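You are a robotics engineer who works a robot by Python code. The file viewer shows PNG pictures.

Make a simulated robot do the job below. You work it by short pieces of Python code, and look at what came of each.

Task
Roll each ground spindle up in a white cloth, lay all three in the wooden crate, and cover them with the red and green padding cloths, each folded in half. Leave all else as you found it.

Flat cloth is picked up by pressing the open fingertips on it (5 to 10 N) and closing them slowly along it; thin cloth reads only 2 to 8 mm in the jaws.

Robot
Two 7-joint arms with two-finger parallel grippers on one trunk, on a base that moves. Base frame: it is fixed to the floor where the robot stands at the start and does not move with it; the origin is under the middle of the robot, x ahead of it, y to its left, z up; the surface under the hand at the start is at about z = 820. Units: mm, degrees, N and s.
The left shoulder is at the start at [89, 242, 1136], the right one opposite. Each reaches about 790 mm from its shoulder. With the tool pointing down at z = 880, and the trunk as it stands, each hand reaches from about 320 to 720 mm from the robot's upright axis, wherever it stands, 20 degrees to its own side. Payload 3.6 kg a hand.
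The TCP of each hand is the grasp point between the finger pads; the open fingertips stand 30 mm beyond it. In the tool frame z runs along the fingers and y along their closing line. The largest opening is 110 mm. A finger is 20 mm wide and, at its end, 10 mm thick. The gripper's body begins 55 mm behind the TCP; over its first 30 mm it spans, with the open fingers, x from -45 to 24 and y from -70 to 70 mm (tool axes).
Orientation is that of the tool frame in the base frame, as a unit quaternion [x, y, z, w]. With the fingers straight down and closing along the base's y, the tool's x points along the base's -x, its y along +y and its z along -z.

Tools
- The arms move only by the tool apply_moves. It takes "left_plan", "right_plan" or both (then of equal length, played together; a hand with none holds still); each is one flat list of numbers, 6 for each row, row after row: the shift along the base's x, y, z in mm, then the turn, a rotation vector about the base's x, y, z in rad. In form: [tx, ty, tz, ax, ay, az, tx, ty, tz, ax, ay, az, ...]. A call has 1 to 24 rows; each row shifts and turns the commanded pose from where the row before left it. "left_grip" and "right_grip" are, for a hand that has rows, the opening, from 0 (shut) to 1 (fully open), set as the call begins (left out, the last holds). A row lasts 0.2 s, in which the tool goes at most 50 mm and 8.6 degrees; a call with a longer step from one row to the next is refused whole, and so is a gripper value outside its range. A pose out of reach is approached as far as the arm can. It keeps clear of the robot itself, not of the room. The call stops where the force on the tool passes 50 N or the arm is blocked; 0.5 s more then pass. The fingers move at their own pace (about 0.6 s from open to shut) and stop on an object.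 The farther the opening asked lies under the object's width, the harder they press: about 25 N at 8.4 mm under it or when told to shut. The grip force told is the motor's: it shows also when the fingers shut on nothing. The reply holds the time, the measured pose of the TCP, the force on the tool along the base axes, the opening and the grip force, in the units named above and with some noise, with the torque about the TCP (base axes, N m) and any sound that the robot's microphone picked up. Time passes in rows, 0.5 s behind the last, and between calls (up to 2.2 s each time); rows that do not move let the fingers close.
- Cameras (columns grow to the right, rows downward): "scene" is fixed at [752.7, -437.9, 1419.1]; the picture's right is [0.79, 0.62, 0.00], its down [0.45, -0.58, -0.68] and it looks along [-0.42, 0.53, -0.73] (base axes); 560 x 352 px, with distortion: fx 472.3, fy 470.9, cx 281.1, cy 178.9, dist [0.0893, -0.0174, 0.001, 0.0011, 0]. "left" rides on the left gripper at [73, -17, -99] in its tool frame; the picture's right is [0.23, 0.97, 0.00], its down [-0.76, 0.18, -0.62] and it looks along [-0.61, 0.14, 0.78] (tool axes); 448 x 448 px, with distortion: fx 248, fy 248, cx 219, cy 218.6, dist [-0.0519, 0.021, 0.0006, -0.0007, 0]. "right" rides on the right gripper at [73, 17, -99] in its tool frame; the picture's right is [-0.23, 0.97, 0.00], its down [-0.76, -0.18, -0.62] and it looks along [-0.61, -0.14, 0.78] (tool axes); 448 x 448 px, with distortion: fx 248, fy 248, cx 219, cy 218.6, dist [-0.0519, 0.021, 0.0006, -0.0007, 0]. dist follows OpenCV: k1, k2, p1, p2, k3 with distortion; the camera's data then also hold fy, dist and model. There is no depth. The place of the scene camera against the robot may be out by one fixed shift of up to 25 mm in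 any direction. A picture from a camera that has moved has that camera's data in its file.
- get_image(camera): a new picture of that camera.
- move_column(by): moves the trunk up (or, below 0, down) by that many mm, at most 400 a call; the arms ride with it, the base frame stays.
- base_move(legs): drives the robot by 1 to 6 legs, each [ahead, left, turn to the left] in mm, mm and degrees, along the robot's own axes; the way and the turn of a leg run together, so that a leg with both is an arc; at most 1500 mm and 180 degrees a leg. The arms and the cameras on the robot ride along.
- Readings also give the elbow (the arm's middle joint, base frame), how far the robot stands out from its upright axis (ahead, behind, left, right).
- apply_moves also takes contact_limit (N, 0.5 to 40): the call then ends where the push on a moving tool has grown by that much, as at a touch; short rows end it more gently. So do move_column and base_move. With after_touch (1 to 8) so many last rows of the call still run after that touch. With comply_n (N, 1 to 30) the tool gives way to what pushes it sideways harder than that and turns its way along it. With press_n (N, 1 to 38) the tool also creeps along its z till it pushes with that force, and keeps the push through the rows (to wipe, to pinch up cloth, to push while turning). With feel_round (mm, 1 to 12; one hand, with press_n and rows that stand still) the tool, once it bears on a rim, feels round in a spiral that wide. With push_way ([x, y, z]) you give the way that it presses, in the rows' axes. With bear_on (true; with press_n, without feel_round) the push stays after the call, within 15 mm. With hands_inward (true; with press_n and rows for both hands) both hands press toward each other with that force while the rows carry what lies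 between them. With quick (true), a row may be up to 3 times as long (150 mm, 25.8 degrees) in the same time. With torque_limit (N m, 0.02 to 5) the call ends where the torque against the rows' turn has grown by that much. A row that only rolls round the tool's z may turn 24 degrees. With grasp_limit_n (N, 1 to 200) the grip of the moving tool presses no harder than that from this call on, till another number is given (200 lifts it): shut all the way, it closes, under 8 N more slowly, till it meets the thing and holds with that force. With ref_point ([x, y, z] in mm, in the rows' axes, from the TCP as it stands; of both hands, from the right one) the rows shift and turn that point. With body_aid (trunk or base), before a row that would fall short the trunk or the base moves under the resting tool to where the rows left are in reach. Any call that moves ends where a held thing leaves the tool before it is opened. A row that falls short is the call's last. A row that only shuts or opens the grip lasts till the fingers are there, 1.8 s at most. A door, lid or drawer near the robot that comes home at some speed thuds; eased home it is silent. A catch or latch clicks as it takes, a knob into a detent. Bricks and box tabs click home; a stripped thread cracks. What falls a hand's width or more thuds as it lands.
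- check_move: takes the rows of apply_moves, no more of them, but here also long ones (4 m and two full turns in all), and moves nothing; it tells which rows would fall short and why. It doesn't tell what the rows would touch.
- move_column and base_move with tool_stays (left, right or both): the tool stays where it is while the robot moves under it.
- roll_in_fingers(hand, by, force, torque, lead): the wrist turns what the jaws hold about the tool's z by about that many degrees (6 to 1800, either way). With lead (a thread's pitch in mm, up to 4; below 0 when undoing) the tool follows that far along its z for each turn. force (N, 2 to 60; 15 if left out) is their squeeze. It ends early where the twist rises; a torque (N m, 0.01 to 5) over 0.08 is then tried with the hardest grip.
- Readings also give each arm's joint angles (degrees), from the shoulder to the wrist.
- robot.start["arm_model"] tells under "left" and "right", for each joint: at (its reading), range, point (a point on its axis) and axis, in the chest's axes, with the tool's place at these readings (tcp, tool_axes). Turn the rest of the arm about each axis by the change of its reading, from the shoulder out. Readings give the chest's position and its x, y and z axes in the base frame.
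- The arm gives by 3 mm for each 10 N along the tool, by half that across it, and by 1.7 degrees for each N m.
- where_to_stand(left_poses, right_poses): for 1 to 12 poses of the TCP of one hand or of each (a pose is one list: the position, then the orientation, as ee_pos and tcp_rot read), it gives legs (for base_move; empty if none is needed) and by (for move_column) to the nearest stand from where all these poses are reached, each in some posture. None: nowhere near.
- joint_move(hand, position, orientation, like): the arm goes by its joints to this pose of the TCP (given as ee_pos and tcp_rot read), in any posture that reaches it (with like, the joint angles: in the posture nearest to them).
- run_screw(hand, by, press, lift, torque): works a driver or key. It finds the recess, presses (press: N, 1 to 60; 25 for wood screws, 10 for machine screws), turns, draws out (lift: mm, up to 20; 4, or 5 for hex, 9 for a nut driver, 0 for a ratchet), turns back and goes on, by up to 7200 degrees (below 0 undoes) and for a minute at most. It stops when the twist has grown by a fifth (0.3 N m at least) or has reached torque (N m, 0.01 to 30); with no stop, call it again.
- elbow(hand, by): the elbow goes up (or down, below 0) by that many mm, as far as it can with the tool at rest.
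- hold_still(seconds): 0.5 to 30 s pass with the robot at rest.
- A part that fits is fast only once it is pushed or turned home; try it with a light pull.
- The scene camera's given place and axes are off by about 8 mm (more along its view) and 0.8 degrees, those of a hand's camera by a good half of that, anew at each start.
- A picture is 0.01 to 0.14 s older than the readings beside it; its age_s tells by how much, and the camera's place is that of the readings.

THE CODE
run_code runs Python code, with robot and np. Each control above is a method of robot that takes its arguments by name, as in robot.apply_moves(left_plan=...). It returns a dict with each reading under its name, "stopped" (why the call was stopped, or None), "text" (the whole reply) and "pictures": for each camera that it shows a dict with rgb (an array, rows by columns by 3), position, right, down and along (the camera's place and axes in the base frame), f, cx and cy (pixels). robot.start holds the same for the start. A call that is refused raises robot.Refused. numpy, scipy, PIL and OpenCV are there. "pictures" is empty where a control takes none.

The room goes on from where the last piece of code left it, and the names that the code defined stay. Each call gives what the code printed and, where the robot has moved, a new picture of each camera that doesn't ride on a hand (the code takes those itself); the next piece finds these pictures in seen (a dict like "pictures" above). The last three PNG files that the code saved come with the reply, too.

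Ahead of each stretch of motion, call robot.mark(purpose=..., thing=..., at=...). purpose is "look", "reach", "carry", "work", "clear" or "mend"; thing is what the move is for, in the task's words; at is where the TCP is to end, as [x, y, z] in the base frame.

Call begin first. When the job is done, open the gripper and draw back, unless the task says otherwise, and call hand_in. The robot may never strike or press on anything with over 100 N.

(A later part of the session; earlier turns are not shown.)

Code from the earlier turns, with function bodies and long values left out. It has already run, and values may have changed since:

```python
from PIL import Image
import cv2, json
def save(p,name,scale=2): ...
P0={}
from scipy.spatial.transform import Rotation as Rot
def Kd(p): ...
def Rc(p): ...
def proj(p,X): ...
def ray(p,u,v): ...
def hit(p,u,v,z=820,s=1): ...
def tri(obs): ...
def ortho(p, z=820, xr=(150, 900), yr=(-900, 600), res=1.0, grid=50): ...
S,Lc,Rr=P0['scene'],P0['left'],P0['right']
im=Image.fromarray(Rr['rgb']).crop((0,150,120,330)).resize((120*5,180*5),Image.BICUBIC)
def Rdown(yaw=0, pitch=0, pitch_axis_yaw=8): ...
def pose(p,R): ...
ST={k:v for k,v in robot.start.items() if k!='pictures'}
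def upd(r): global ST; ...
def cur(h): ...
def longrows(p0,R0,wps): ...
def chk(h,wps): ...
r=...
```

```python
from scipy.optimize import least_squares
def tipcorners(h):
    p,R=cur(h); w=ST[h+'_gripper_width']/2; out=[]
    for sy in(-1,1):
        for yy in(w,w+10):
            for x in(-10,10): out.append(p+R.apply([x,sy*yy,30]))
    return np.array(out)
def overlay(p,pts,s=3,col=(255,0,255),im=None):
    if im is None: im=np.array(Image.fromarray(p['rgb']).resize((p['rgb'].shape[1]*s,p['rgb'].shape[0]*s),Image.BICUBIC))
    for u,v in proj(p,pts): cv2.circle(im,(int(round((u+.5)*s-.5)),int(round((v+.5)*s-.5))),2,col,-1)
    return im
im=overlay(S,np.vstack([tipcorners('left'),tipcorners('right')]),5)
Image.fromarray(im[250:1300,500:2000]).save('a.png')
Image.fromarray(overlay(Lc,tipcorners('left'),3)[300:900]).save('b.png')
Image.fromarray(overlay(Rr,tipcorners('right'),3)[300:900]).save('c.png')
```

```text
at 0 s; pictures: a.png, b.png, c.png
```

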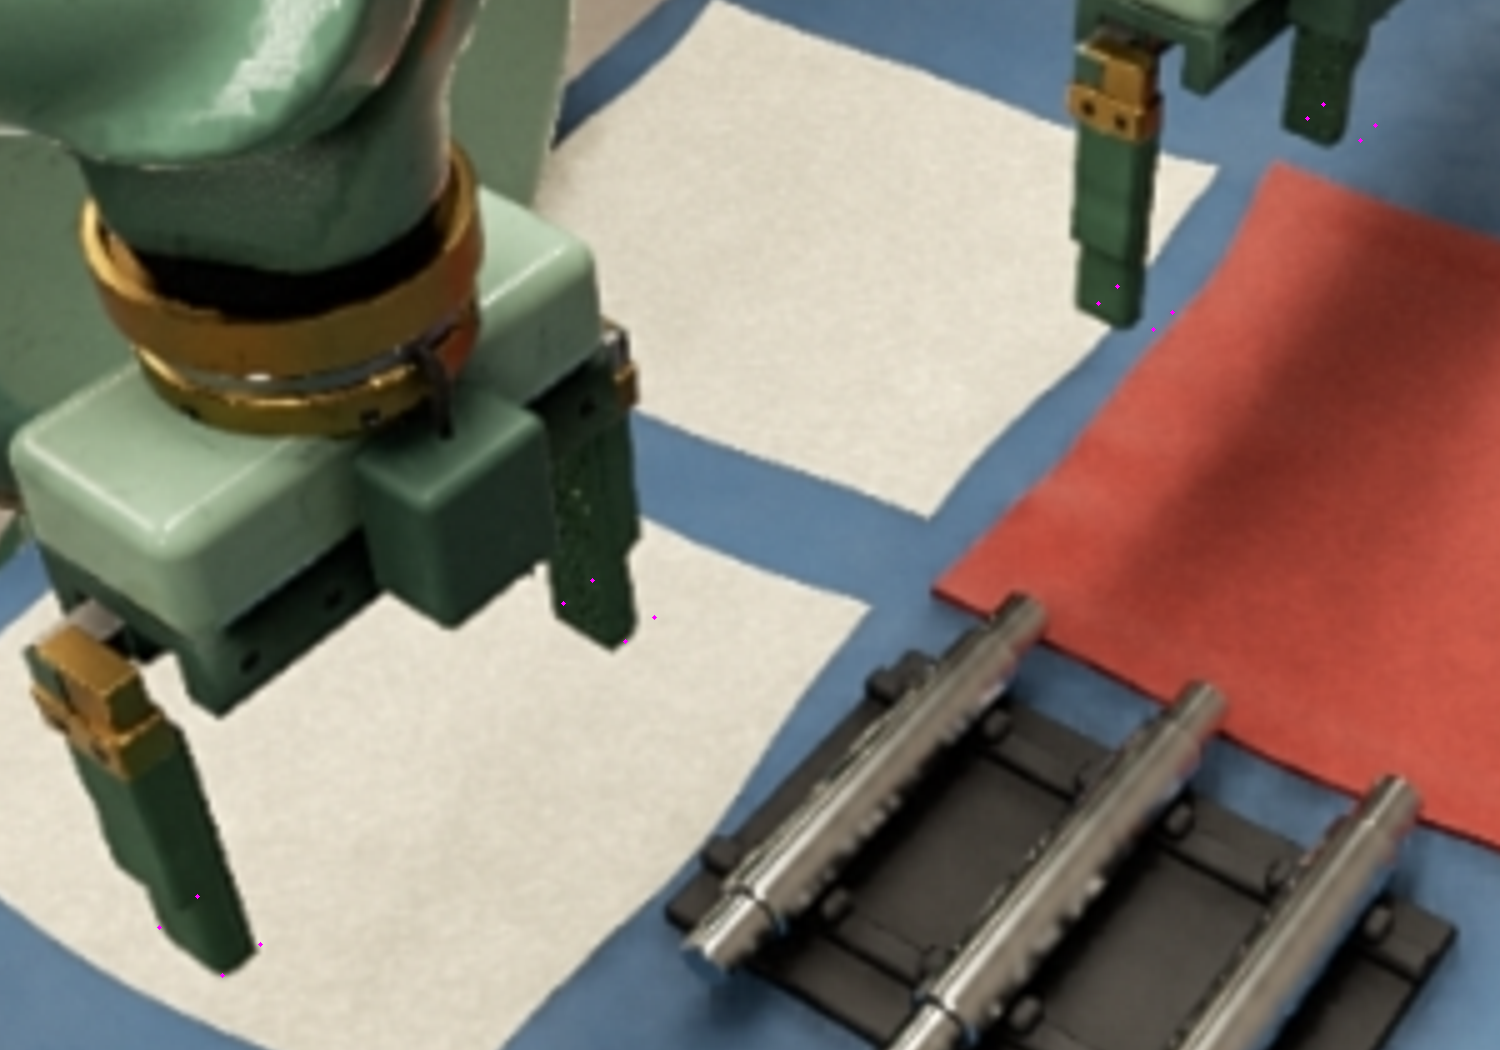

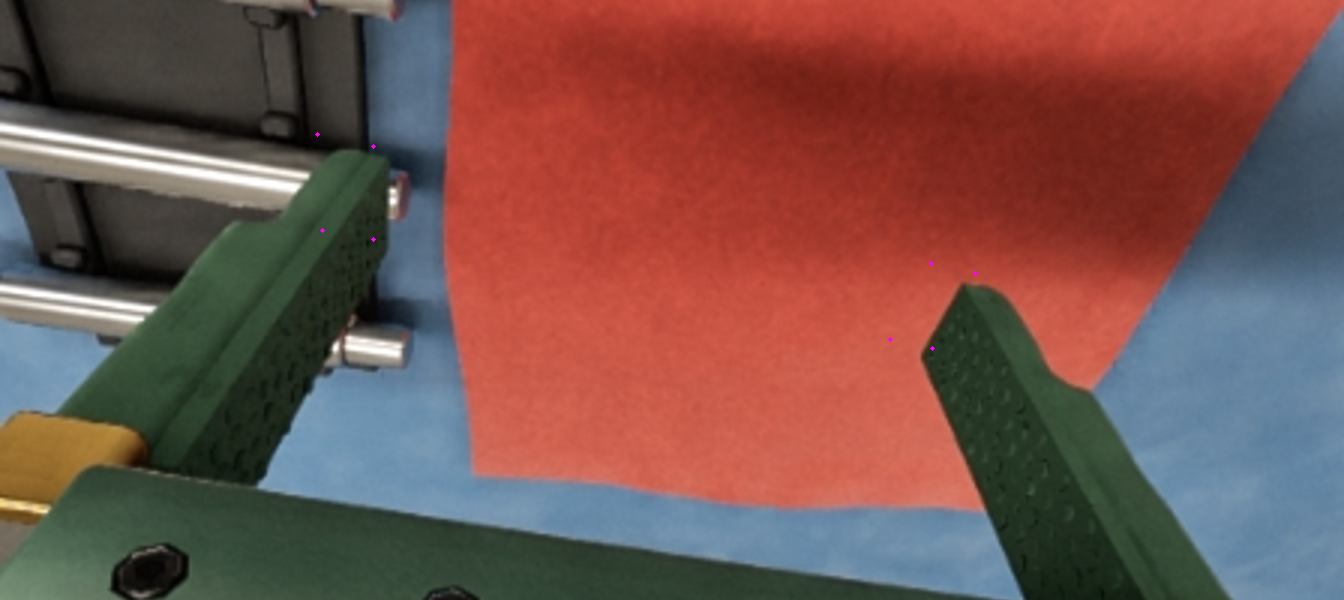

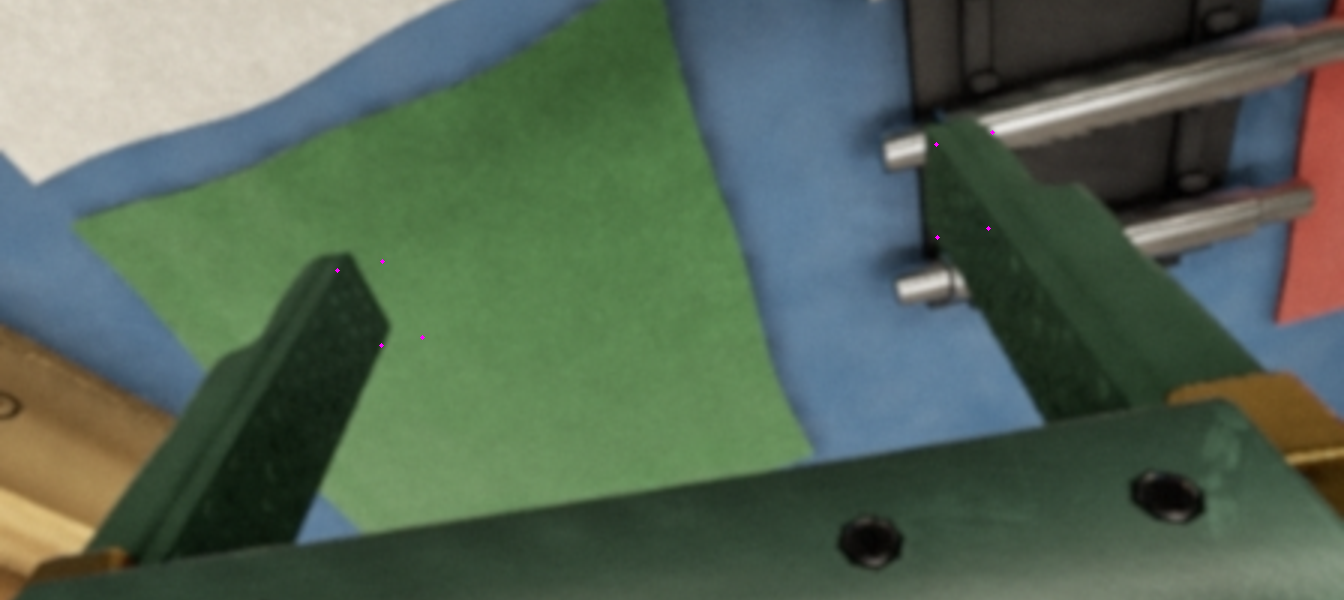

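```python
CAL={'scene':np.zeros(6),'left':np.zeros(6),'right':np.zeros(6)}
def snap(c):
    r=robot.get_image(camera=c); upd(r); p=dict(r['pictures'][c]); p['name']=c; p['st']={k:v for k,v in ST.items() if 'ee_pos' in k or 'tcp_rot' in k or 'width' in k}; return p
for c in P0: P0[c]['name']=c; P0[c]['st']={k:v for k,v in robot.start.items() if 'ee_pos' in k or 'tcp_rot' in k or 'width' in k}
def cal(p,x=None):
    x=CAL[p['name']] if x is None else x
    R=Rc(p); q=dict(p)
    q['position']=np.array(p['position'])+R.T@x[:3]
    R2=Rot.from_rotvec(np.radians(x[3:])).as_matrix()@R
    q['right'],q['down'],q['along']=R2
    return q
def px(u,v,s): return np.array([(u+.5)/s-.5,(v+.5)/s-.5])
def toolpt(p,h,t):
    st=p['st']; return np.array(st[h+'_ee_pos'])+Rot.from_quat(st[h+'_tcp_rot']).apply(t)
# known-point observations: (pic, world point, pixel, sigma px)
KO=[]
for t,uv in [((10,-55,30),(388,458)),((-10,-55,30),(386,552)),((10,55,30),(965,584)),((-10,55,30),(921,655))]: KO.append((Lc,toolpt(Lc,'left',t),px(*uv,3),1.0))
for t,uv in [((10,-55,30),(350,553)),((-10,-55,30),(391,626)),((10,55,30),(927,426)),((-10,55,30),(927,522))]: KO.append((Rr,toolpt(Rr,'right',t),px(*uv,3),1.0))
for h,t,uv in [('right',(-10,-64,30),(222,976)),('right',(-10,55,30),(615,651)),('left',(-10,-64,30),(1128,330)),('left',(-10,55,30),(1330,146))]: KO.append((S,toolpt(S,h,t),px(uv[0]+500,uv[1]+250,5),2.5))
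# free points: name -> (zprior or None, [(pic,u,v,s)])
FP=dict(rnr=(2,[(S,861,504,3),(Lc,295,76,2)]),rfr=(2,[(S,1330,708,3),(Lc,315,517,2),(Rr,851,415,2)]),
 w2fl=(1,[(S,822,513,3),(Lc,262,22,2)]),w1fr=(1,[(S,857,461,3),(Lc,381,24,2)]),w2fr=(1,[(S,561,828,3),(Rr,415,139,2)]),w3fl=(1,[(S,500,914,3),(Rr,340,181,2)]),gnl=(2,[(S,607,842,3),(Rr,438,181,2)]),
 s1r=(None,[(S,724,724,3),(Rr,578,182,2)]),s2r=(None,[(S,842,795,3),(Rr,591,302,2)]),s3r=(None,[(S,964,872,3),(Rr,600,394,2)]),
 s1l=(None,[(S,916,518,3),(Lc,266,192,2)]),s2l=(None,[(S,1023,571,3),(Lc,268,329,2)]),s3l=(None,[(S,1139,628,3),(Lc,272,432,2),(Rr,873,333,2)]))
ZT=[820,3.]
def BA(verbose=True):
    names=list(FP); X0=[tri(FP[n][1])[0] if len(FP[n][1])>1 else hit(FP[n][1][0][0],*FP[n][1][0][1:3],820,FP[n][1][0][3]) for n in names]
    x0=np.concatenate([CAL['scene'],CAL['left'],CAL['right'],[ZT[0]]]+X0)
    def f(x):
        C={'scene':x[0:6],'left':x[6:12],'right':x[12:18]}; r=[x[0:3]/12,x[3:6]/.8,x[6:9]/4,x[9:12]/.5,x[12:15]/4,x[15:18]/.5,[(x[18]-ZT[0])/ZT[1]]]
        for p,X,uv,sg in KO: r.append((proj(cal(p,C[p['name']]),X)[0]-uv)/sg)
        for i,n in enumerate(names):
            X=x[19+3*i:22+3*i]; zp,ob=FP[n]
            if zp is not None: r.append([(X[2]-x[18]-zp)/1.])
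            for p,u,v,s in ob: r.append((proj(cal(p,C[p['name']]),X)[0]-px(u,v,s))/(1.0 if p['name']=='scene' else 1.5))
        return np.concatenate(r)
    so=least_squares(f,x0,loss='soft_l1'); x=so.x
    CAL['scene'],CAL['left'],CAL['right']=x[0:6].copy(),x[6:12].copy(),x[12:18].copy()
    PT={n:x[19+3*i:22+3*i] for i,n in enumerate(names)}
    if verbose:
        print('cost',so.cost,'table',x[18]); [print(k,v.round(2)) for k,v in CAL.items()]; [print(n,PT[n].round(1)) for n in names]
    return PT
PT=BA()
for nm,uv in dict(w1nl=(729,149),w1fl=(1032,250),w1fr=(857,461),w2fl=(822,513),w2fr=(561,828),w2nr=(183,618),w3nl=(112,685),w3fl=(500,914),e1=(0,738),e2=(320,478),e3=(636,222),e4=(865,10),e5=(1680,205),rnl=(1065,247),rfl=(1470,378),rfr=(1330,708),rnr=(861,504)).items():
    print(nm,hit(cal(S),*uv,821,3).round(0))
Image.fromarray(ortho(cal(S),z=850,xr=(400,650),yr=(-200,80),res=0.3,grid=20)).save('a.png')
Image.fromarray(ortho(cal(Lc),z=850,xr=(400,650),yr=(-200,80),res=0.3,grid=20)).save('b.png')
Image.fromarray(ortho(cal(Rr),z=850,xr=(400,650),yr=(-200,80),res=0.3,grid=20)).save('c.png')
```

```text
cost 12.508204553515581 table 819.4738196102685
scene [  1.55  -2.02 -16.67   0.13  -0.38  -0.28]
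left [-3.52 -4.29  5.18  0.23  0.38  0.43]
right [ 3.56  2.33  6.31 -0.35 -0.21  0.07]
rnr [408.1  26.3 821.7]
rfr [690.7  59.1 821.4]
w2fl [392.8  10.4 820.2]
w1fr [382.   58.7 820.2]
w2fr [ 425.1 -238.3  820.6]
w3fl [ 435.8 -287.2  820.5]
gnl [ 449.  -230.6  821.6]
s1r [ 461.5 -156.4  848.1]
s2r [ 533.  -152.6  847.4]
s3r [ 602.7 -150.6  848.7]
s1l [452.6  21.1 844.3]
s2l [522.   24.4 843.7]
s3l [592.7  28.9 845.1]
w1nl [ 93. 271. 821.]
w1fl [350. 305. 821.]
w1fr [383.  56. 821.]
w2fl [393.   8. 821.]
w2fr [ 425. -238.  821.]
w2nr [ 167. -269.  821.]
w3nl [ 177. -318.  821.]
w3fl [ 436. -287.  821.]
e1 [ 163. -371.  821.]
e2 [ 136. -155.  821.]
e3 [102. 156. 821.]
e4 [ 43. 511. 821.]
e5 [691. 628. 821.]
rnl [367. 323. 821.]
rfl [648. 358. 821.]
rfr [691.  60. 821.]
rnr [407.  28. 821.]
at 0 s; pictures: a.png, b.png, c.png
```

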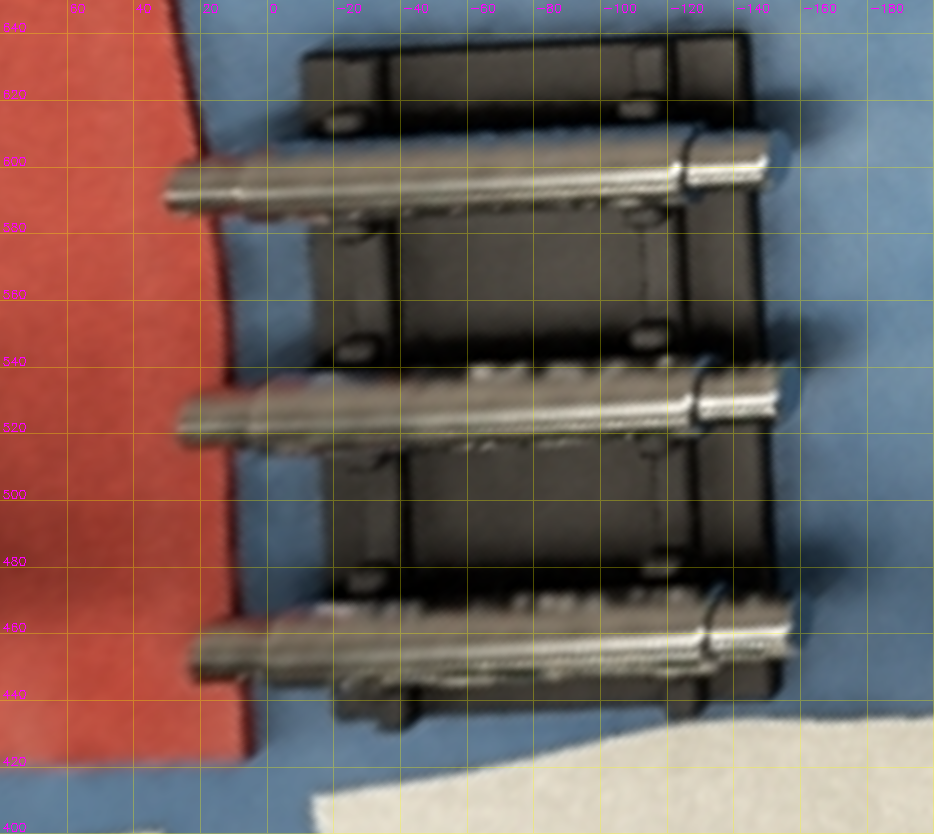

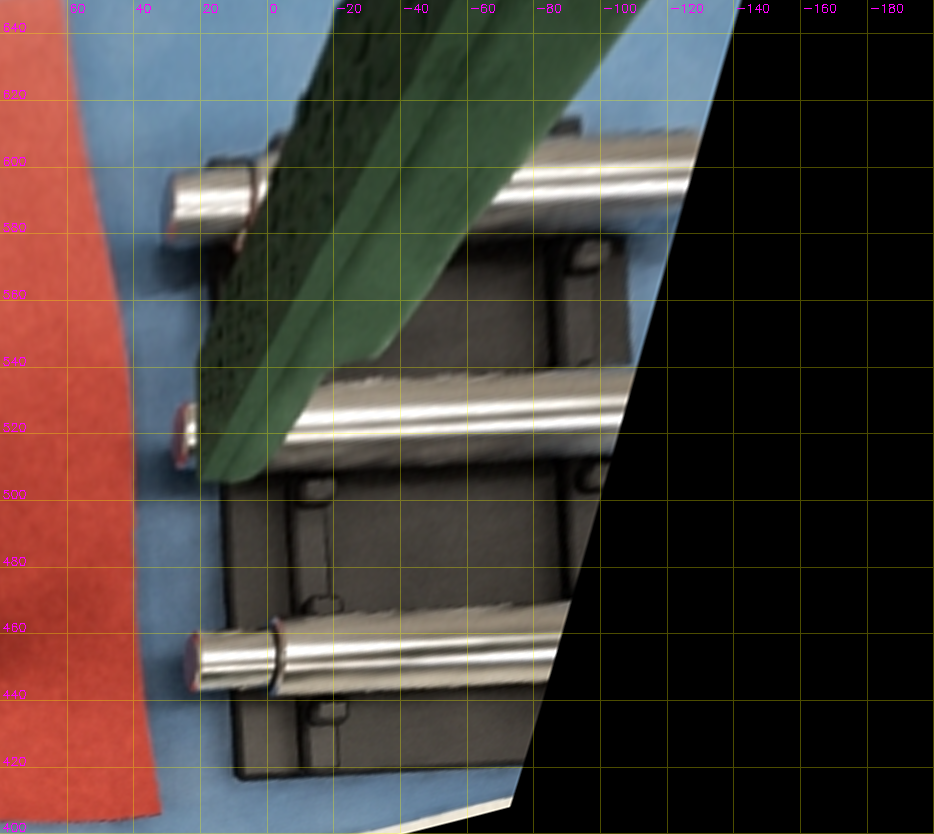

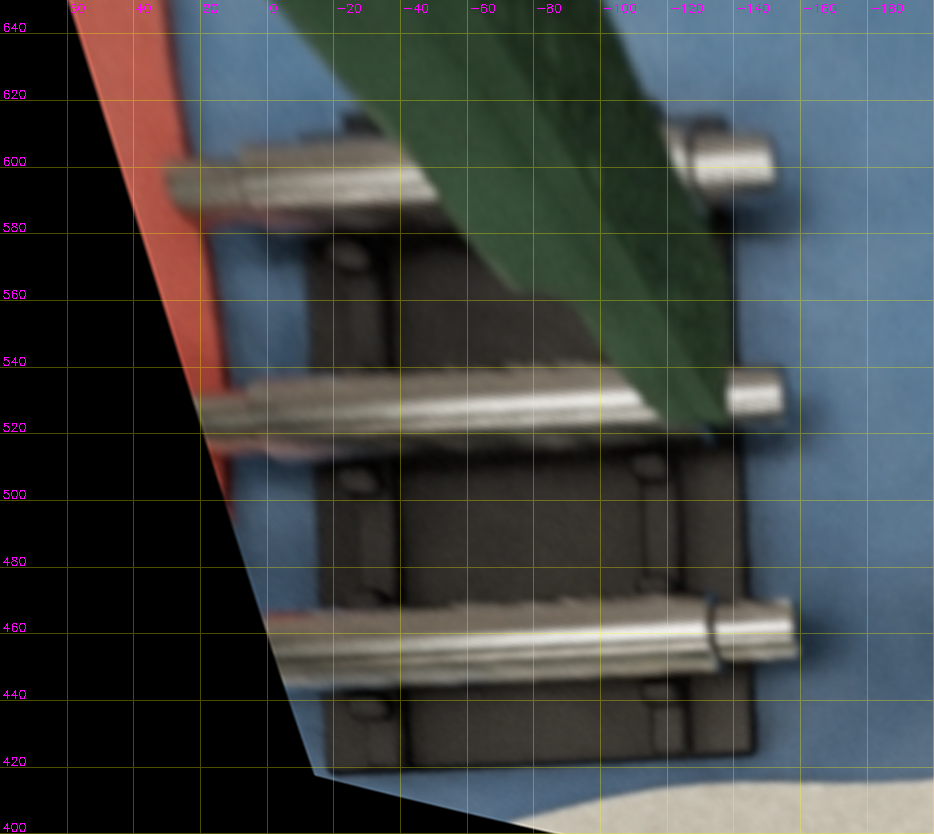

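```python
def chk2(L=None,R=None):
    kw={}
    if L: kw['left_plan']=longrows(*cur('left'),L)
    if R: kw['right_plan']=longrows(*cur('right'),R)
    return robot.check_move(**kw)['text']
D=lambda y,p=0:Rdown(y,p,0)
for sp in (70,78,85):
  for x0 in (300,330):
    print(sp,x0,chk2(L=[([400,120,950],D(0)),([x0,sp,850],D(0)),([x0+100,sp,880],D(0)),([580,sp,870],D(0))],R=[([400,-120,950],D(0)),([x0,-sp,850],D(0)),([x0+100,-sp,880],D(0)),([580,-sp,870],D(0))]))
print('R pick',chk2(L=[([458,200,990],D(0))]*3,R=[([527,-64,950],D(-87)),([527,-64,871],D(-87)),([385,-299,856],D(-90))]))
print('R pick +',chk2(L=[([458,200,990],D(0))]*3,R=[([527,-64,950],D(93)),([527,-64,871],D(93)),([385,-299,856],D(90))]))
print('L pick',chk2(L=[([597,-61,950],D(-87)),([597,-61,871],D(-87)),([385,295,856],D(-90))]))
print('R pick s3',chk2(R=[([597,-61,950],D(-87)),([597,-61,871],D(-87)),([385,-299,856],D(-90))]))
print('L far',chk2(L=[([634,34,950],D(-95)),([634,34,871],D(-95)),([385,0,856],D(-90))]))
print('R far',chk2(L=[([458,300,990],D(0))]*3,R=[([634,34,950],D(-95)),([634,34,871],D(-95)),([385,0,856],D(-90))]))
print('roll single R',chk2(L=[([458,300,990],D(0))]*3,R=[([385,0,950],D(0)),([385,0,871],D(0)),([585,0,876],D(0))]))
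print('roll single L',chk2(L=[([385,0,950],D(0)),([385,0,871],D(0)),([585,0,876],D(0))]))
```

```text
70 300 left hand would fall short: row 2 (row 2: the arm would meet the robot's body; short by 3.0 mm and 0.0 degrees; another posture of the arm reaches the last pose; with body_aid the robot looks for a place from which the rows are in reach)
70 330 every row is in reach
78 300 every row is in reach
78 330 every row is in reach
85 300 every row is in reach
85 330 every row is in reach
R pick every row is in reach
R pick + right hand would fall short: row 1, 2, 3 (row 1: joint 7 at its end (1 is at the shoulder); short by 150.0 mm and 67.0 degrees; another posture of the arm reaches the last pose; with body_aid the robot looks for a place from which the rows are in reach)
L pick every row is in reach
R pick s3 every row is in reach
L far every row is in reach
R far right hand would fall short: row 1, 2 (row 1: joint 2 at its end (1 is at the shoulder); short by 9.0 mm and 2.0 degrees; another posture of the arm reaches the last pose; with body_aid the robot looks for a place from which the rows are in reach)
roll single R every row is in reach
roll single L every row is in reach
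at 0 s; pictures: scene
```

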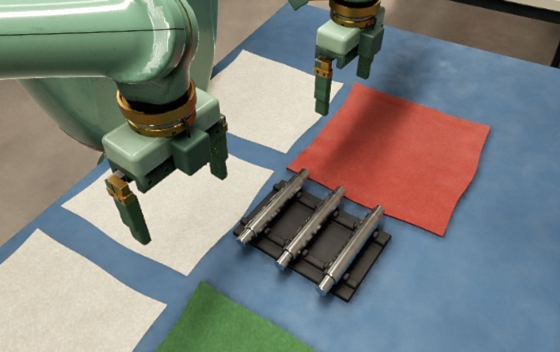

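```python
from scipy.spatial.transform import Slerp
def dense(p0,R0,wps,blend=40):
    P=[np.array(p0,float)]+[np.array(w[0],float) for w in wps]; Rs=[R0]+[w[1] for w in wps]
    n=len(P); seg=[max(np.linalg.norm(P[i+1]-P[i]),np.degrees((Rs[i+1]*Rs[i].inv()).magnitude())*50/8.6,1e-3) for i in range(n-1)]
    s=np.concatenate([[0],np.cumsum(seg)]); t=np.linspace(0,s[-1],600)
    lin=lambda tt:np.stack([np.interp(tt,s,[p[k] for p in P]) for k in range(3)],-1)
    X=lin(t)
    for i in range(1,n-1):
        b=min(blend,seg[i-1]*.5,seg[i]*.5)
        if b<=0: continue
        m=(t>s[i]-b)&(t<s[i]+b); a=((t[m]-s[i]+b)/(2*b))[:,None]
        X[m]=(1-a)**2*lin(s[i]-b)+2*a*(1-a)*P[i]+a**2*lin(s[i]+b)
    return t,X,Slerp(s,Rot.concatenate(Rs))
def need(d,step): return max(1,int(np.ceil(d[0][-1]/step)))
def rows_of(d,n,ease=True,lead=0,tail=0):
    t,X,sl=d; w=np.ones(n)
    if ease and n>=4: w[0]=.55; w[-1]=.4; w[-2]=.8
    tt=np.clip(np.concatenate([[0],np.cumsum(w)])/w.sum()*t[-1],0,t[-1])
    Pp=np.stack([np.interp(tt,t,X[:,k]) for k in range(3)],-1); Rs=sl(tt)
    out=[np.zeros(6)]*lead+[np.concatenate([Pp[i+1]-Pp[i],(Rs[i+1]*Rs[i].inv()).as_rotvec()]) for i in range(n)]+[np.zeros(6)]*tail
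    return np.array(out)
def show(r=None):
    for h in('left','right'):
        p,R=cur(h); e=(R*Rot.from_quat([0,1,0,0]).inv()).as_euler('xyz',degrees=True)
        print(h,p,'rpy',e.round(1),'w',ST[h+'_gripper_width'],'g',ST[h+'_grip_force'],'F',ST[h+'_wrist_force'],'T',ST[h+'_wrist_torque'],'q',ST[h+'_joint angles'])
    if r is not None:
        print('t',r.get('time'),'stopped',r['stopped'],'base',ST.get('robot x, y, heading'))
        for l in r['text'].split('\n'):
            if not any(l.startswith(k) for k in('left_','right_','time','trunk travel','robot x','stands out','chest')): print('>>',l)
def go(L=None,R=None,lg=None,rg=None,step=42,blend=40,lead=0,tail=0,ease=True,quiet=False,check=True,n=None,**kw):
    ds={h:dense(*cur(h),w,blend) for h,w in(('left',L),('right',R)) if w}
    if n is None:
        n=max(need(d,step) for d in ds.values()); n+=1 if(ease and n>=3) else 0
    while True:
        rw={h:rows_of(d,n,ease,lead,tail) for h,d in ds.items()}
        if all(np.linalg.norm(v[:,:3],axis=1).max()<49.5 and np.degrees(np.linalg.norm(v[:,3:],axis=1).max())<8.5 for v in rw.values()): break
        n+=1
    N=n+lead+tail; assert N<=24,N
    a={h+'_plan':[float(x) for x in v.ravel()] for h,v in rw.items()}
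    if check:
        c=robot.check_move(**a)['text']
        if 'every row is in reach' not in c: print('NOT MOVED:',c); return None
    if lg is not None: a['left_grip']=float(lg); a.setdefault('left_plan',[0.]*(6*N))
    if rg is not None: a['right_grip']=float(rg); a.setdefault('right_plan',[0.]*(6*N))
    r=upd(robot.apply_moves(**a,**kw))
    if not quiet: show(r)
    return r
def grip(lg=None,rg=None,n=1,quiet=False,**kw):
    a={}
    if lg is not None: a.update(left_grip=float(lg),left_plan=[0.]*(6*n))
    if rg is not None: a.update(right_grip=float(rg),right_plan=[0.]*(6*n))
    r=upd(robot.apply_moves(**a,**kw))
    if not quiet: show(r)
    return r
PICS=[]
def look(cams=('left','right'),s=2):
    out=[]
    for c in cams:
        p=snap(c); PICS.append(p); out.append(p); save(p,c+'.png',s if c!='scene' else 3); print('pic',len(PICS)-1,c)
    return out
robot.mark(purpose='reach',thing='far ground spindle',at=[597,-61,871])
go(L=[([597,-61,935],D(-87))],lg=50/110)
look(('left','scene'));
```

```text
left [596.  -61.7 935.5] rpy [ -0.   -0.2 -86.9] w 49.6 g 0.1 F [-0.2, 0.0, 0.1] T [0.01, -0.02, 0.0] q [92.8, -15.4, -68.3, 35.0, 106.1, -119.0, 0.9]
right [ 457.  -238.3 1043.4] rpy [ 0.  -0.3 -0.2] w 110.0 g 0.2 F [0.0, 0.2, 0.0] T [-0.02, 0.01, 0.0] q [137.9, 49.7, -117.6, 113.4, -99.1, 99.6, -153.8]
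t 3.9 stopped None base [0.5, 3.6, -0.2]
>> left joints allow a turn about the tool's z of: [170.0, -170.0]
pic 0 left
pic 1 scene
at 4 s; pictures: scene, left.png, scene.png
```

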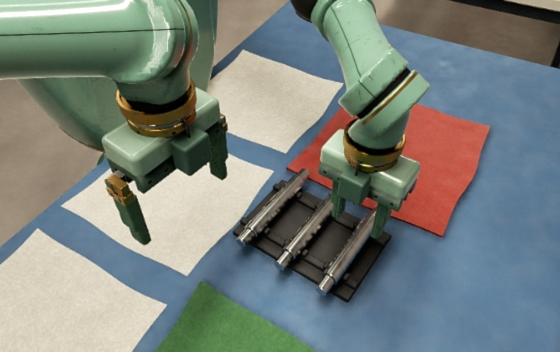

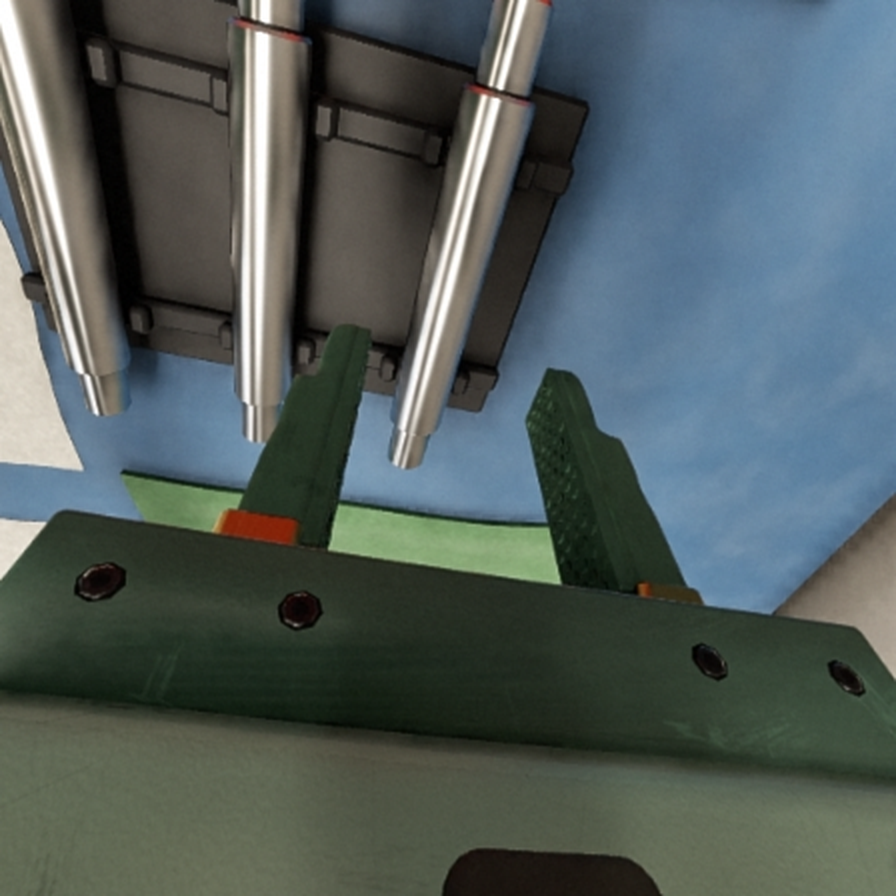

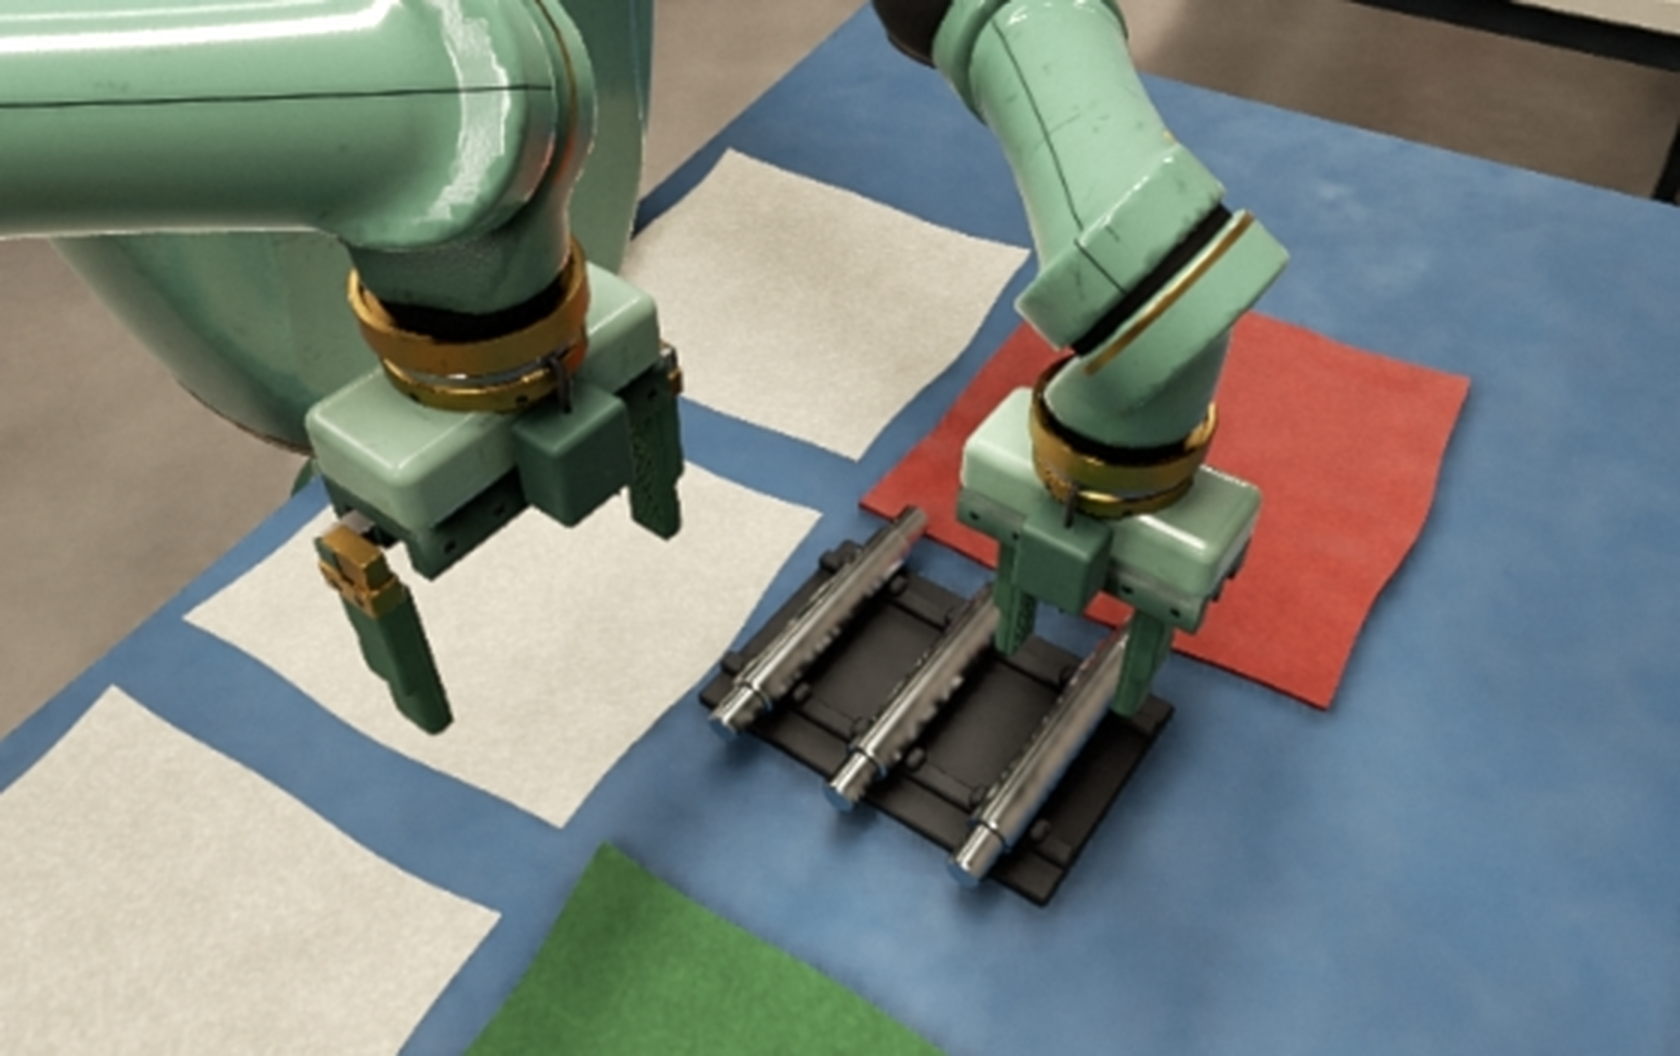

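```python
p=PICS[0]
FP['w2fr'][1].append((p,83,471,2)); FP['gnl'][1].append((p,122,474,2))
FP['plfl']=(None,[(p,589,102,2),(S,1176,708,3)])
FP['plfr']=(None,[(p,482,410,2),(S,1044,900,3)])
w=p['st']['left_gripper_width']/2
for t,uv in [((10,-w,30),(370,329)),((10,w,30),(549,369)),((-10,w,30),(526,421))]: KO.append((p,toolpt(p,'left',t),px(*uv,2),1.0))
PT=BA()
q=cal(p)
# spindle axes from silhouettes
for nm,pts in dict(s3=[(499,95),(415,425)],s2=[(270,30),(259,400)]).items():
    for z in(845,848,851): print(nm,z,[hit(q,*uv,z,2).round(1) for uv in pts])
Image.fromarray(ortho(q,z=848,xr=(400,650),yr=(-200,80),res=0.3,grid=20)).save('a.png')
Image.fromarray(overlay(cal(PICS[1]),tipcorners('left'),5)[800:1400,1400:2200]).save('b.png')
```

```text
cost 17.677054810363977 table 819.016797886807
scene [  0.64  -1.71 -13.31   0.08  -0.41  -0.42]
left [-3.33 -3.99  5.18  0.08  0.36  0.48]
right [ 3.35  3.51  6.53 -0.88 -0.26 -0.05]
rnr [407.6  26.3 821.3]
rfr [689.1  59.1 821. ]
w2fl [392.2  10.4 819.8]
w1fr [381.4  58.8 819.8]
w2fr [ 423.2 -236.9  819.9]
w3fl [ 434.1 -286.2  820.1]
gnl [ 447.1 -229.4  821.1]
s1r [ 460.2 -155.7  847.7]
s2r [ 531.5 -152.   847.1]
s3r [ 600.9 -150.2  848.2]
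s1l [452.1  21.1 844.3]
s2l [521.3  24.4 843.7]
s3l [591.6  29.  845. ]
plfl [624.9  10.9 818.7]
plfr [ 631.5 -125.7  821.2]
s3 845 [array([590.2,   4.3, 845. ]), array([ 597.9, -127. ,  845. ])]
s3 848 [array([589.9,   4.4, 848. ]), array([ 597.5, -124.7,  848. ])]
s3 851 [array([589.6,   4.5, 851. ]), array([ 597. , -122.5,  851. ])]
s2 845 [array([5.209e+02, 6.000e-01, 8.450e+02]), array([ 527. , -133.5,  845. ])]
s2 848 [array([5.217e+02, 8.000e-01, 8.480e+02]), array([ 527.7, -131.2,  848. ])]
s2 851 [array([522.5,   1. , 851. ]), array([ 528.5, -128.8,  851. ])]
at 4 s; pictures: a.png, b.png
```

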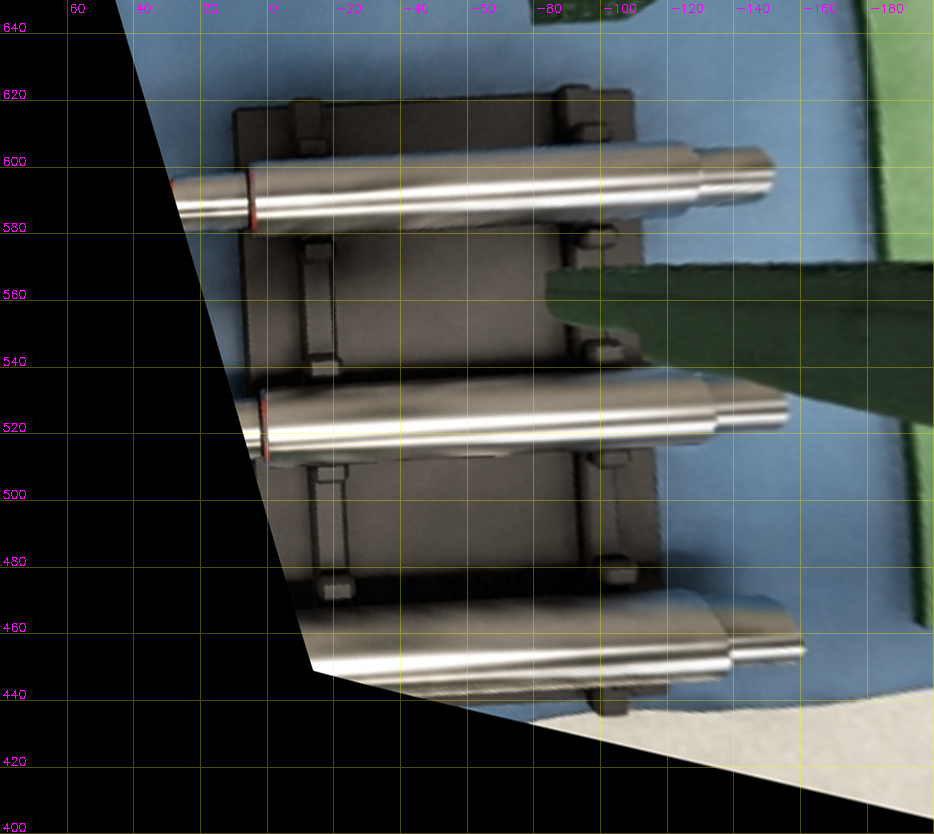

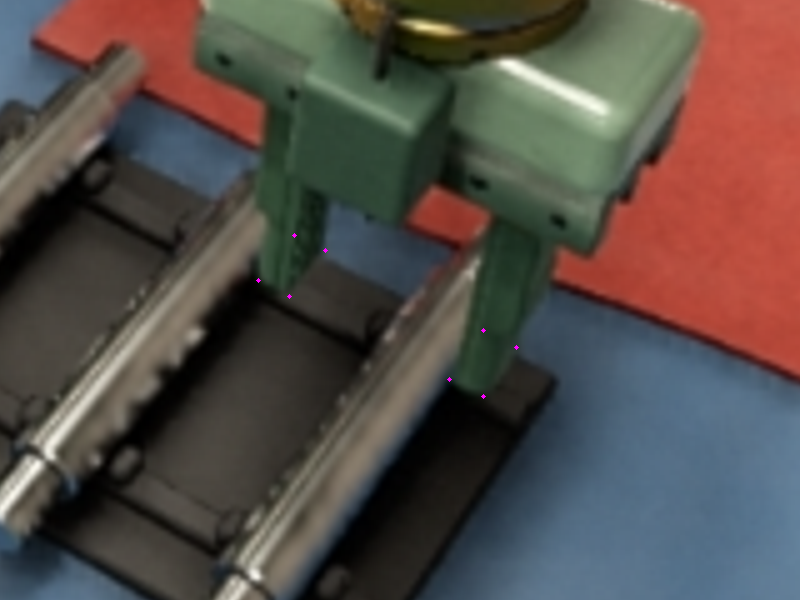

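```python
robot.mark(purpose='reach',thing='far ground spindle',at=[594,-60.5,870])
go(L=[([594.3,-60.5,870],D(-86.9))],step=25)
grip(lg=0)
look(('left',));
```

```text
left [595.1 -59.8 870.1] rpy [  0.1  -0.1 -86.9] w 49.6 g 0.1 F [-0.3, 0.2, 0.0] T [-0.02, -0.04, 0.0] q [86.7, -16.2, -70.4, 31.9, 98.1, -109.5, -6.0]
right [ 457.  -238.2 1043.4] rpy [ 0.  -0.3 -0.1] w 110.0 g 0.1 F [0.2, 0.1, 0.3] T [0.0, 0.02, 0.0] q [137.9, 49.7, -117.6, 113.4, -99.1, 99.6, -153.8]
t 5.8 stopped None base [0.5, 3.6, -0.2]
>> left joints allow a turn about the tool's z of: [160.0, -180.0]
left [595.5 -59.8 869. ] rpy [ -0.2  -0.2 -86.8] w 23.2 g 24.6 F [-1.8, 0.6, 0.0] T [-0.04, -0.01, -0.01] q [86.8, -16.6, -70.3, 30.8, 98.0, -109.3, -6.6]
right [ 457.  -238.2 1043.4] rpy [ 0.  -0.3 -0.2] w 110.0 g 0.1 F [0.2, 0.1, 0.3] T [0.0, 0.02, 0.0] q [137.9, 49.7, -117.6, 113.4, -99.1, 99.6, -153.8]
t 6.4 stopped None base [0.5, 3.6, -0.2]
>> left joints allow a turn about the tool's z of: [160.0, -180.0]
pic 2 left
at 6 s; pictures: scene, left.png
```

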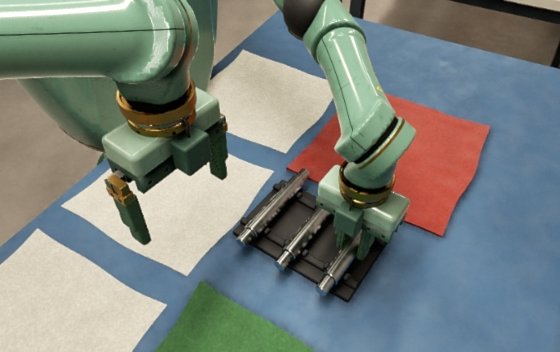

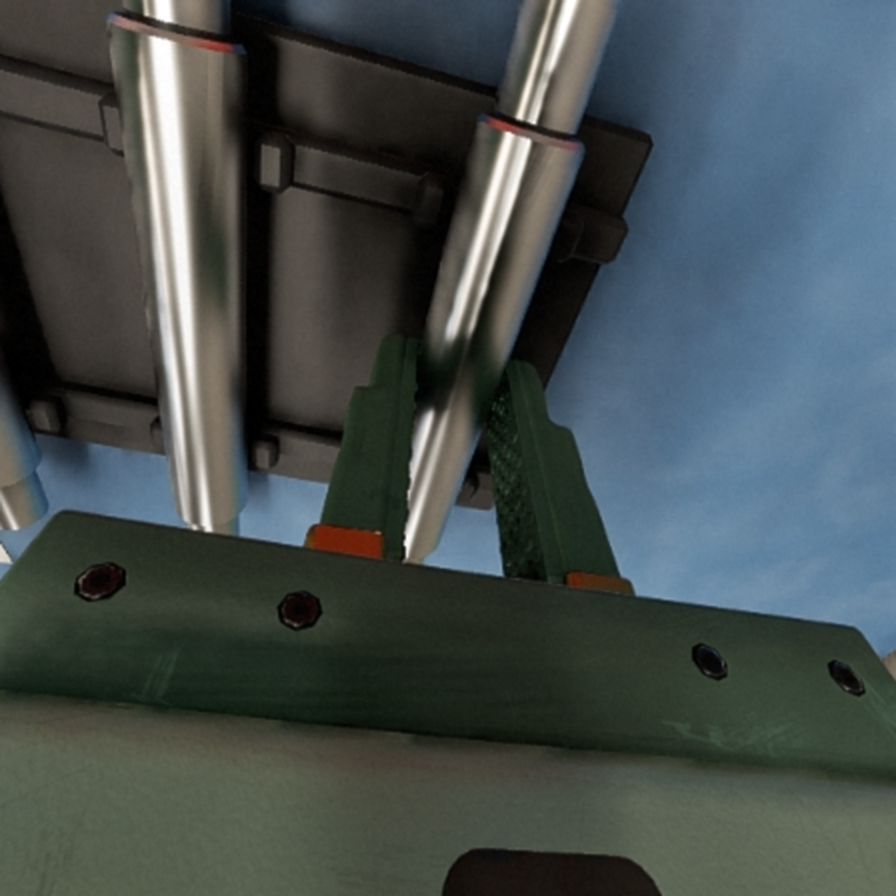

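```python
def totool(p,h,X):
    st=p['st']; return Rot.from_quat(st[h+'_tcp_rot']).inv().apply(np.array(X)-np.array(st[h+'_ee_pos']))
a,b=cal(PICS[0]),cal(PICS[2])
print(tri([(a,499,95,2),(b,531,132,2)]), tri([(a,270,30,2),(b,177,35,2)]))
for q,e1,e2 in((a,(465,87),(534,103)),(b,(479,117),(583,147))):
    r1=ray(q,*px(*e1,2)); r2=ray(q,*px(*e2,2)); ang=np.arccos(r1@r2); m=(r1+r2)/np.linalg.norm(r1+r2)
    for d in(22,23.2,24):
        X=q['position']+m*d/2/np.sin(ang/2); print(d,X.round(1),totool(q,'left',X).round(1))
```

```text
(array([589.3,   4.7, 854.1]), [0.1, 0.1]) (array([5.199e+02, 2.000e-01, 8.411e+02]), [0.3, 0.3])
22 [590.6   4.3 843.1] [66.4 -1.8 92.3]
23.2 [591.7   3.9 833. ] [ 66.1  -0.8 102.3]
24 [592.4   3.7 826.3] [ 6.580e+01 -1.000e-01  1.091e+02]
22 [591.    4.1 844.5] [64.1 -0.8 24.3]
23.2 [592.1   3.7 838.2] [63.7  0.3 30.7]
24 [592.9   3.4 833.9] [63.3  1.1 34.9]
at 6 s; pictures: none, as the robot has not moved
```

```python
robot.mark(purpose='carry',thing='far ground spindle, while the right hand reaches for the middle one',at=[390,290,950])
go(L=[([595,-60,930],D(-87)),([390,290,950],D(-90))],R=[([525,-64,935],D(-87))],rg=50/110,step=36,blend=30)
look(('left','right'));
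```

```text
left [389.9 290.4 951.4] rpy [ -0.1   0.1 -89.9] w 23.2 g 24.4 F [-0.3, 0.1, -5.4] T [0.0, -0.03, 0.0] q [78.6, 68.3, -63.1, 130.7, 130.9, -124.2, 13.7]
right [524.1 -63.7 936.7] rpy [ -0.2  -0.1 -87. ] w 49.6 g 0.1 F [0.1, 0.0, -0.3] T [0.0, 0.01, 0.0] q [113.2, 18.1, -108.2, 88.8, -104.8, 91.0, -52.6]
t 10.6 stopped None base [0.5, 3.6, -0.2]
>> left joints allow a turn about the tool's z of: [210.0, -160.0]
>> right joints allow a turn about the tool's z of: [250.0, -120.0]
pic 3 left
pic 4 right
at 11 s; pictures: scene, left.png, right.png
```

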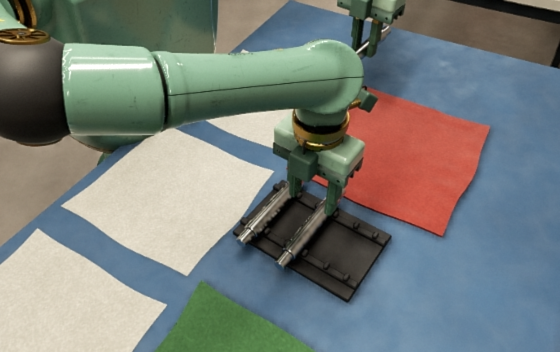

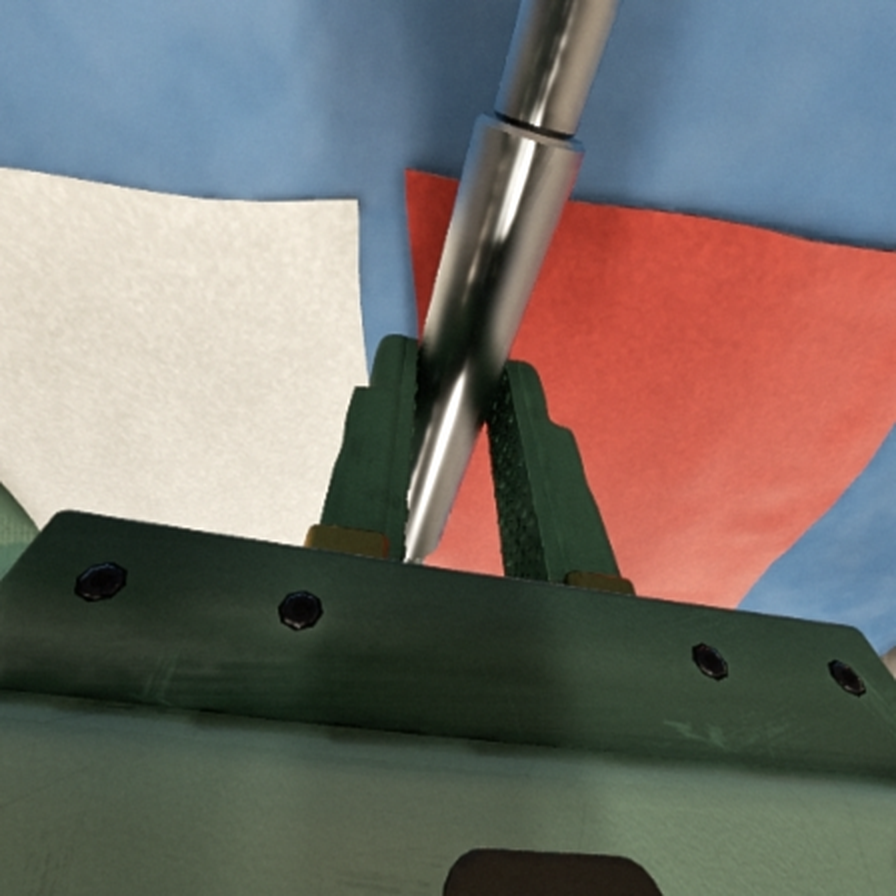

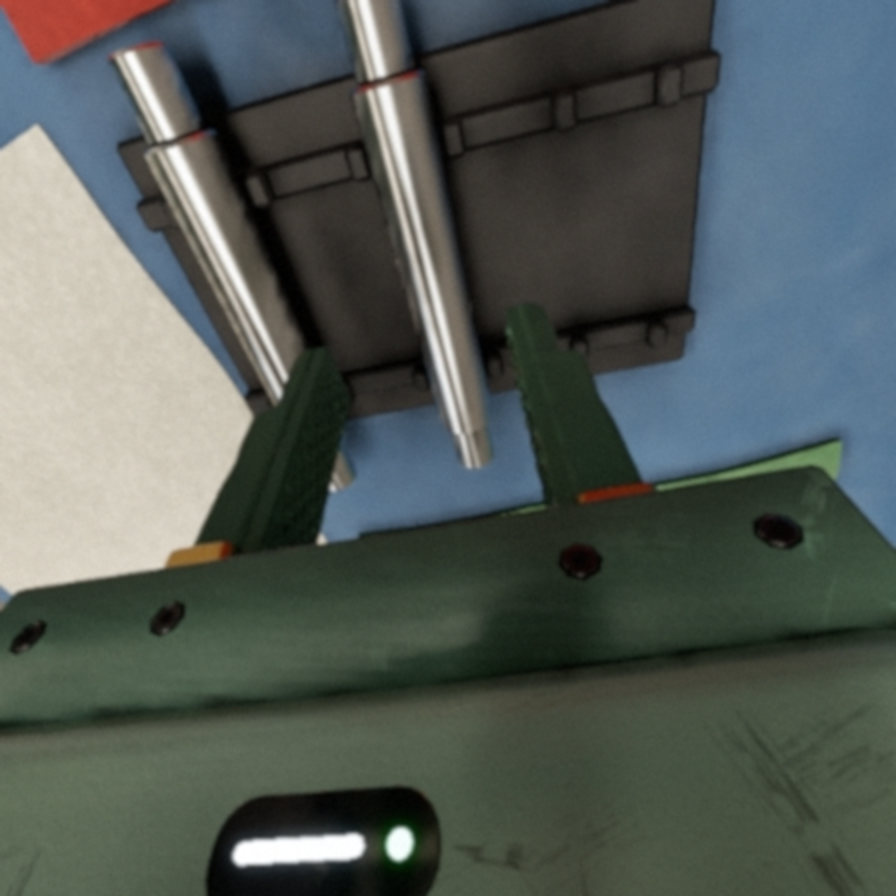

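```python
p=PICS[4]; l=PICS[3]
FP['w2fl'][1].append((p,38,124,2)); FP['plfr'][1].append((p,684,357,2)); FP['rnr'][1].append((p,38,63,2))
FP['w1fl']=(1,[(l,357,200,2),(S,1032,250,3)]); FP['rnl']=(2,[(l,406,170,2),(S,1065,247,3)])
FP['s1l'][1].append((p,137,52,2))
w=p['st']['right_gripper_width']/2
for t,uv in [((10,-w,30),(328,347)),((-10,-w,30),(354,399)),((10,w,30),(506,308))]: KO.append((p,toolpt(p,'right',t),px(*uv,2),1.0))
PT=BA()
q=cal(p)
for z in(843,846): print(z,[hit(q,*uv,z,2).round(1) for uv in [(390,84),(470,432)]])
Image.fromarray(ortho(q,z=845,xr=(400,650),yr=(-200,80),res=0.3,grid=20)).save('a.png')
```

```text
cost 25.7432719735042 table 820.6391262015455
scene [  3.33  -0.16 -13.05  -0.14  -0.2   -0.2 ]
left [-3.56 -4.06  4.78  0.14  0.26  0.38]
right [ 2.78  2.73  7.02 -0.63 -0.51 -0.07]
rnr [406.4  27.3 823.4]
rfr [688.1  59.7 822.7]
w2fl [392.   11.4 821.4]
w1fr [381.2  59.3 821.5]
w2fr [ 424.2 -236.3  821.4]
w3fl [ 435.2 -285.5  821.7]
gnl [ 447.9 -228.7  822.5]
s1r [ 460.7 -155.5  849.5]
s2r [ 531.8 -151.5  848.6]
s3r [ 601.1 -149.4  849.8]
s1l [451.3  21.9 846.2]
s2l [520.4  25.1 845.2]
s3l [590.7  29.6 846.5]
plfl [624.4  11.1 821.8]
plfr [ 632.4 -126.   826.2]
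w1fl [345.5 306.5 821.7]
rnl [363.2 322.6 822.7]
843 [array([5.24e+02, 3.00e-01, 8.43e+02]), array([ 530.1, -141.2,  843. ])]
846 [array([5.243e+02, 4.000e-01, 8.460e+02]), array([ 530.2, -138.9,  846. ])]
at 11 s; pictures: a.png
```

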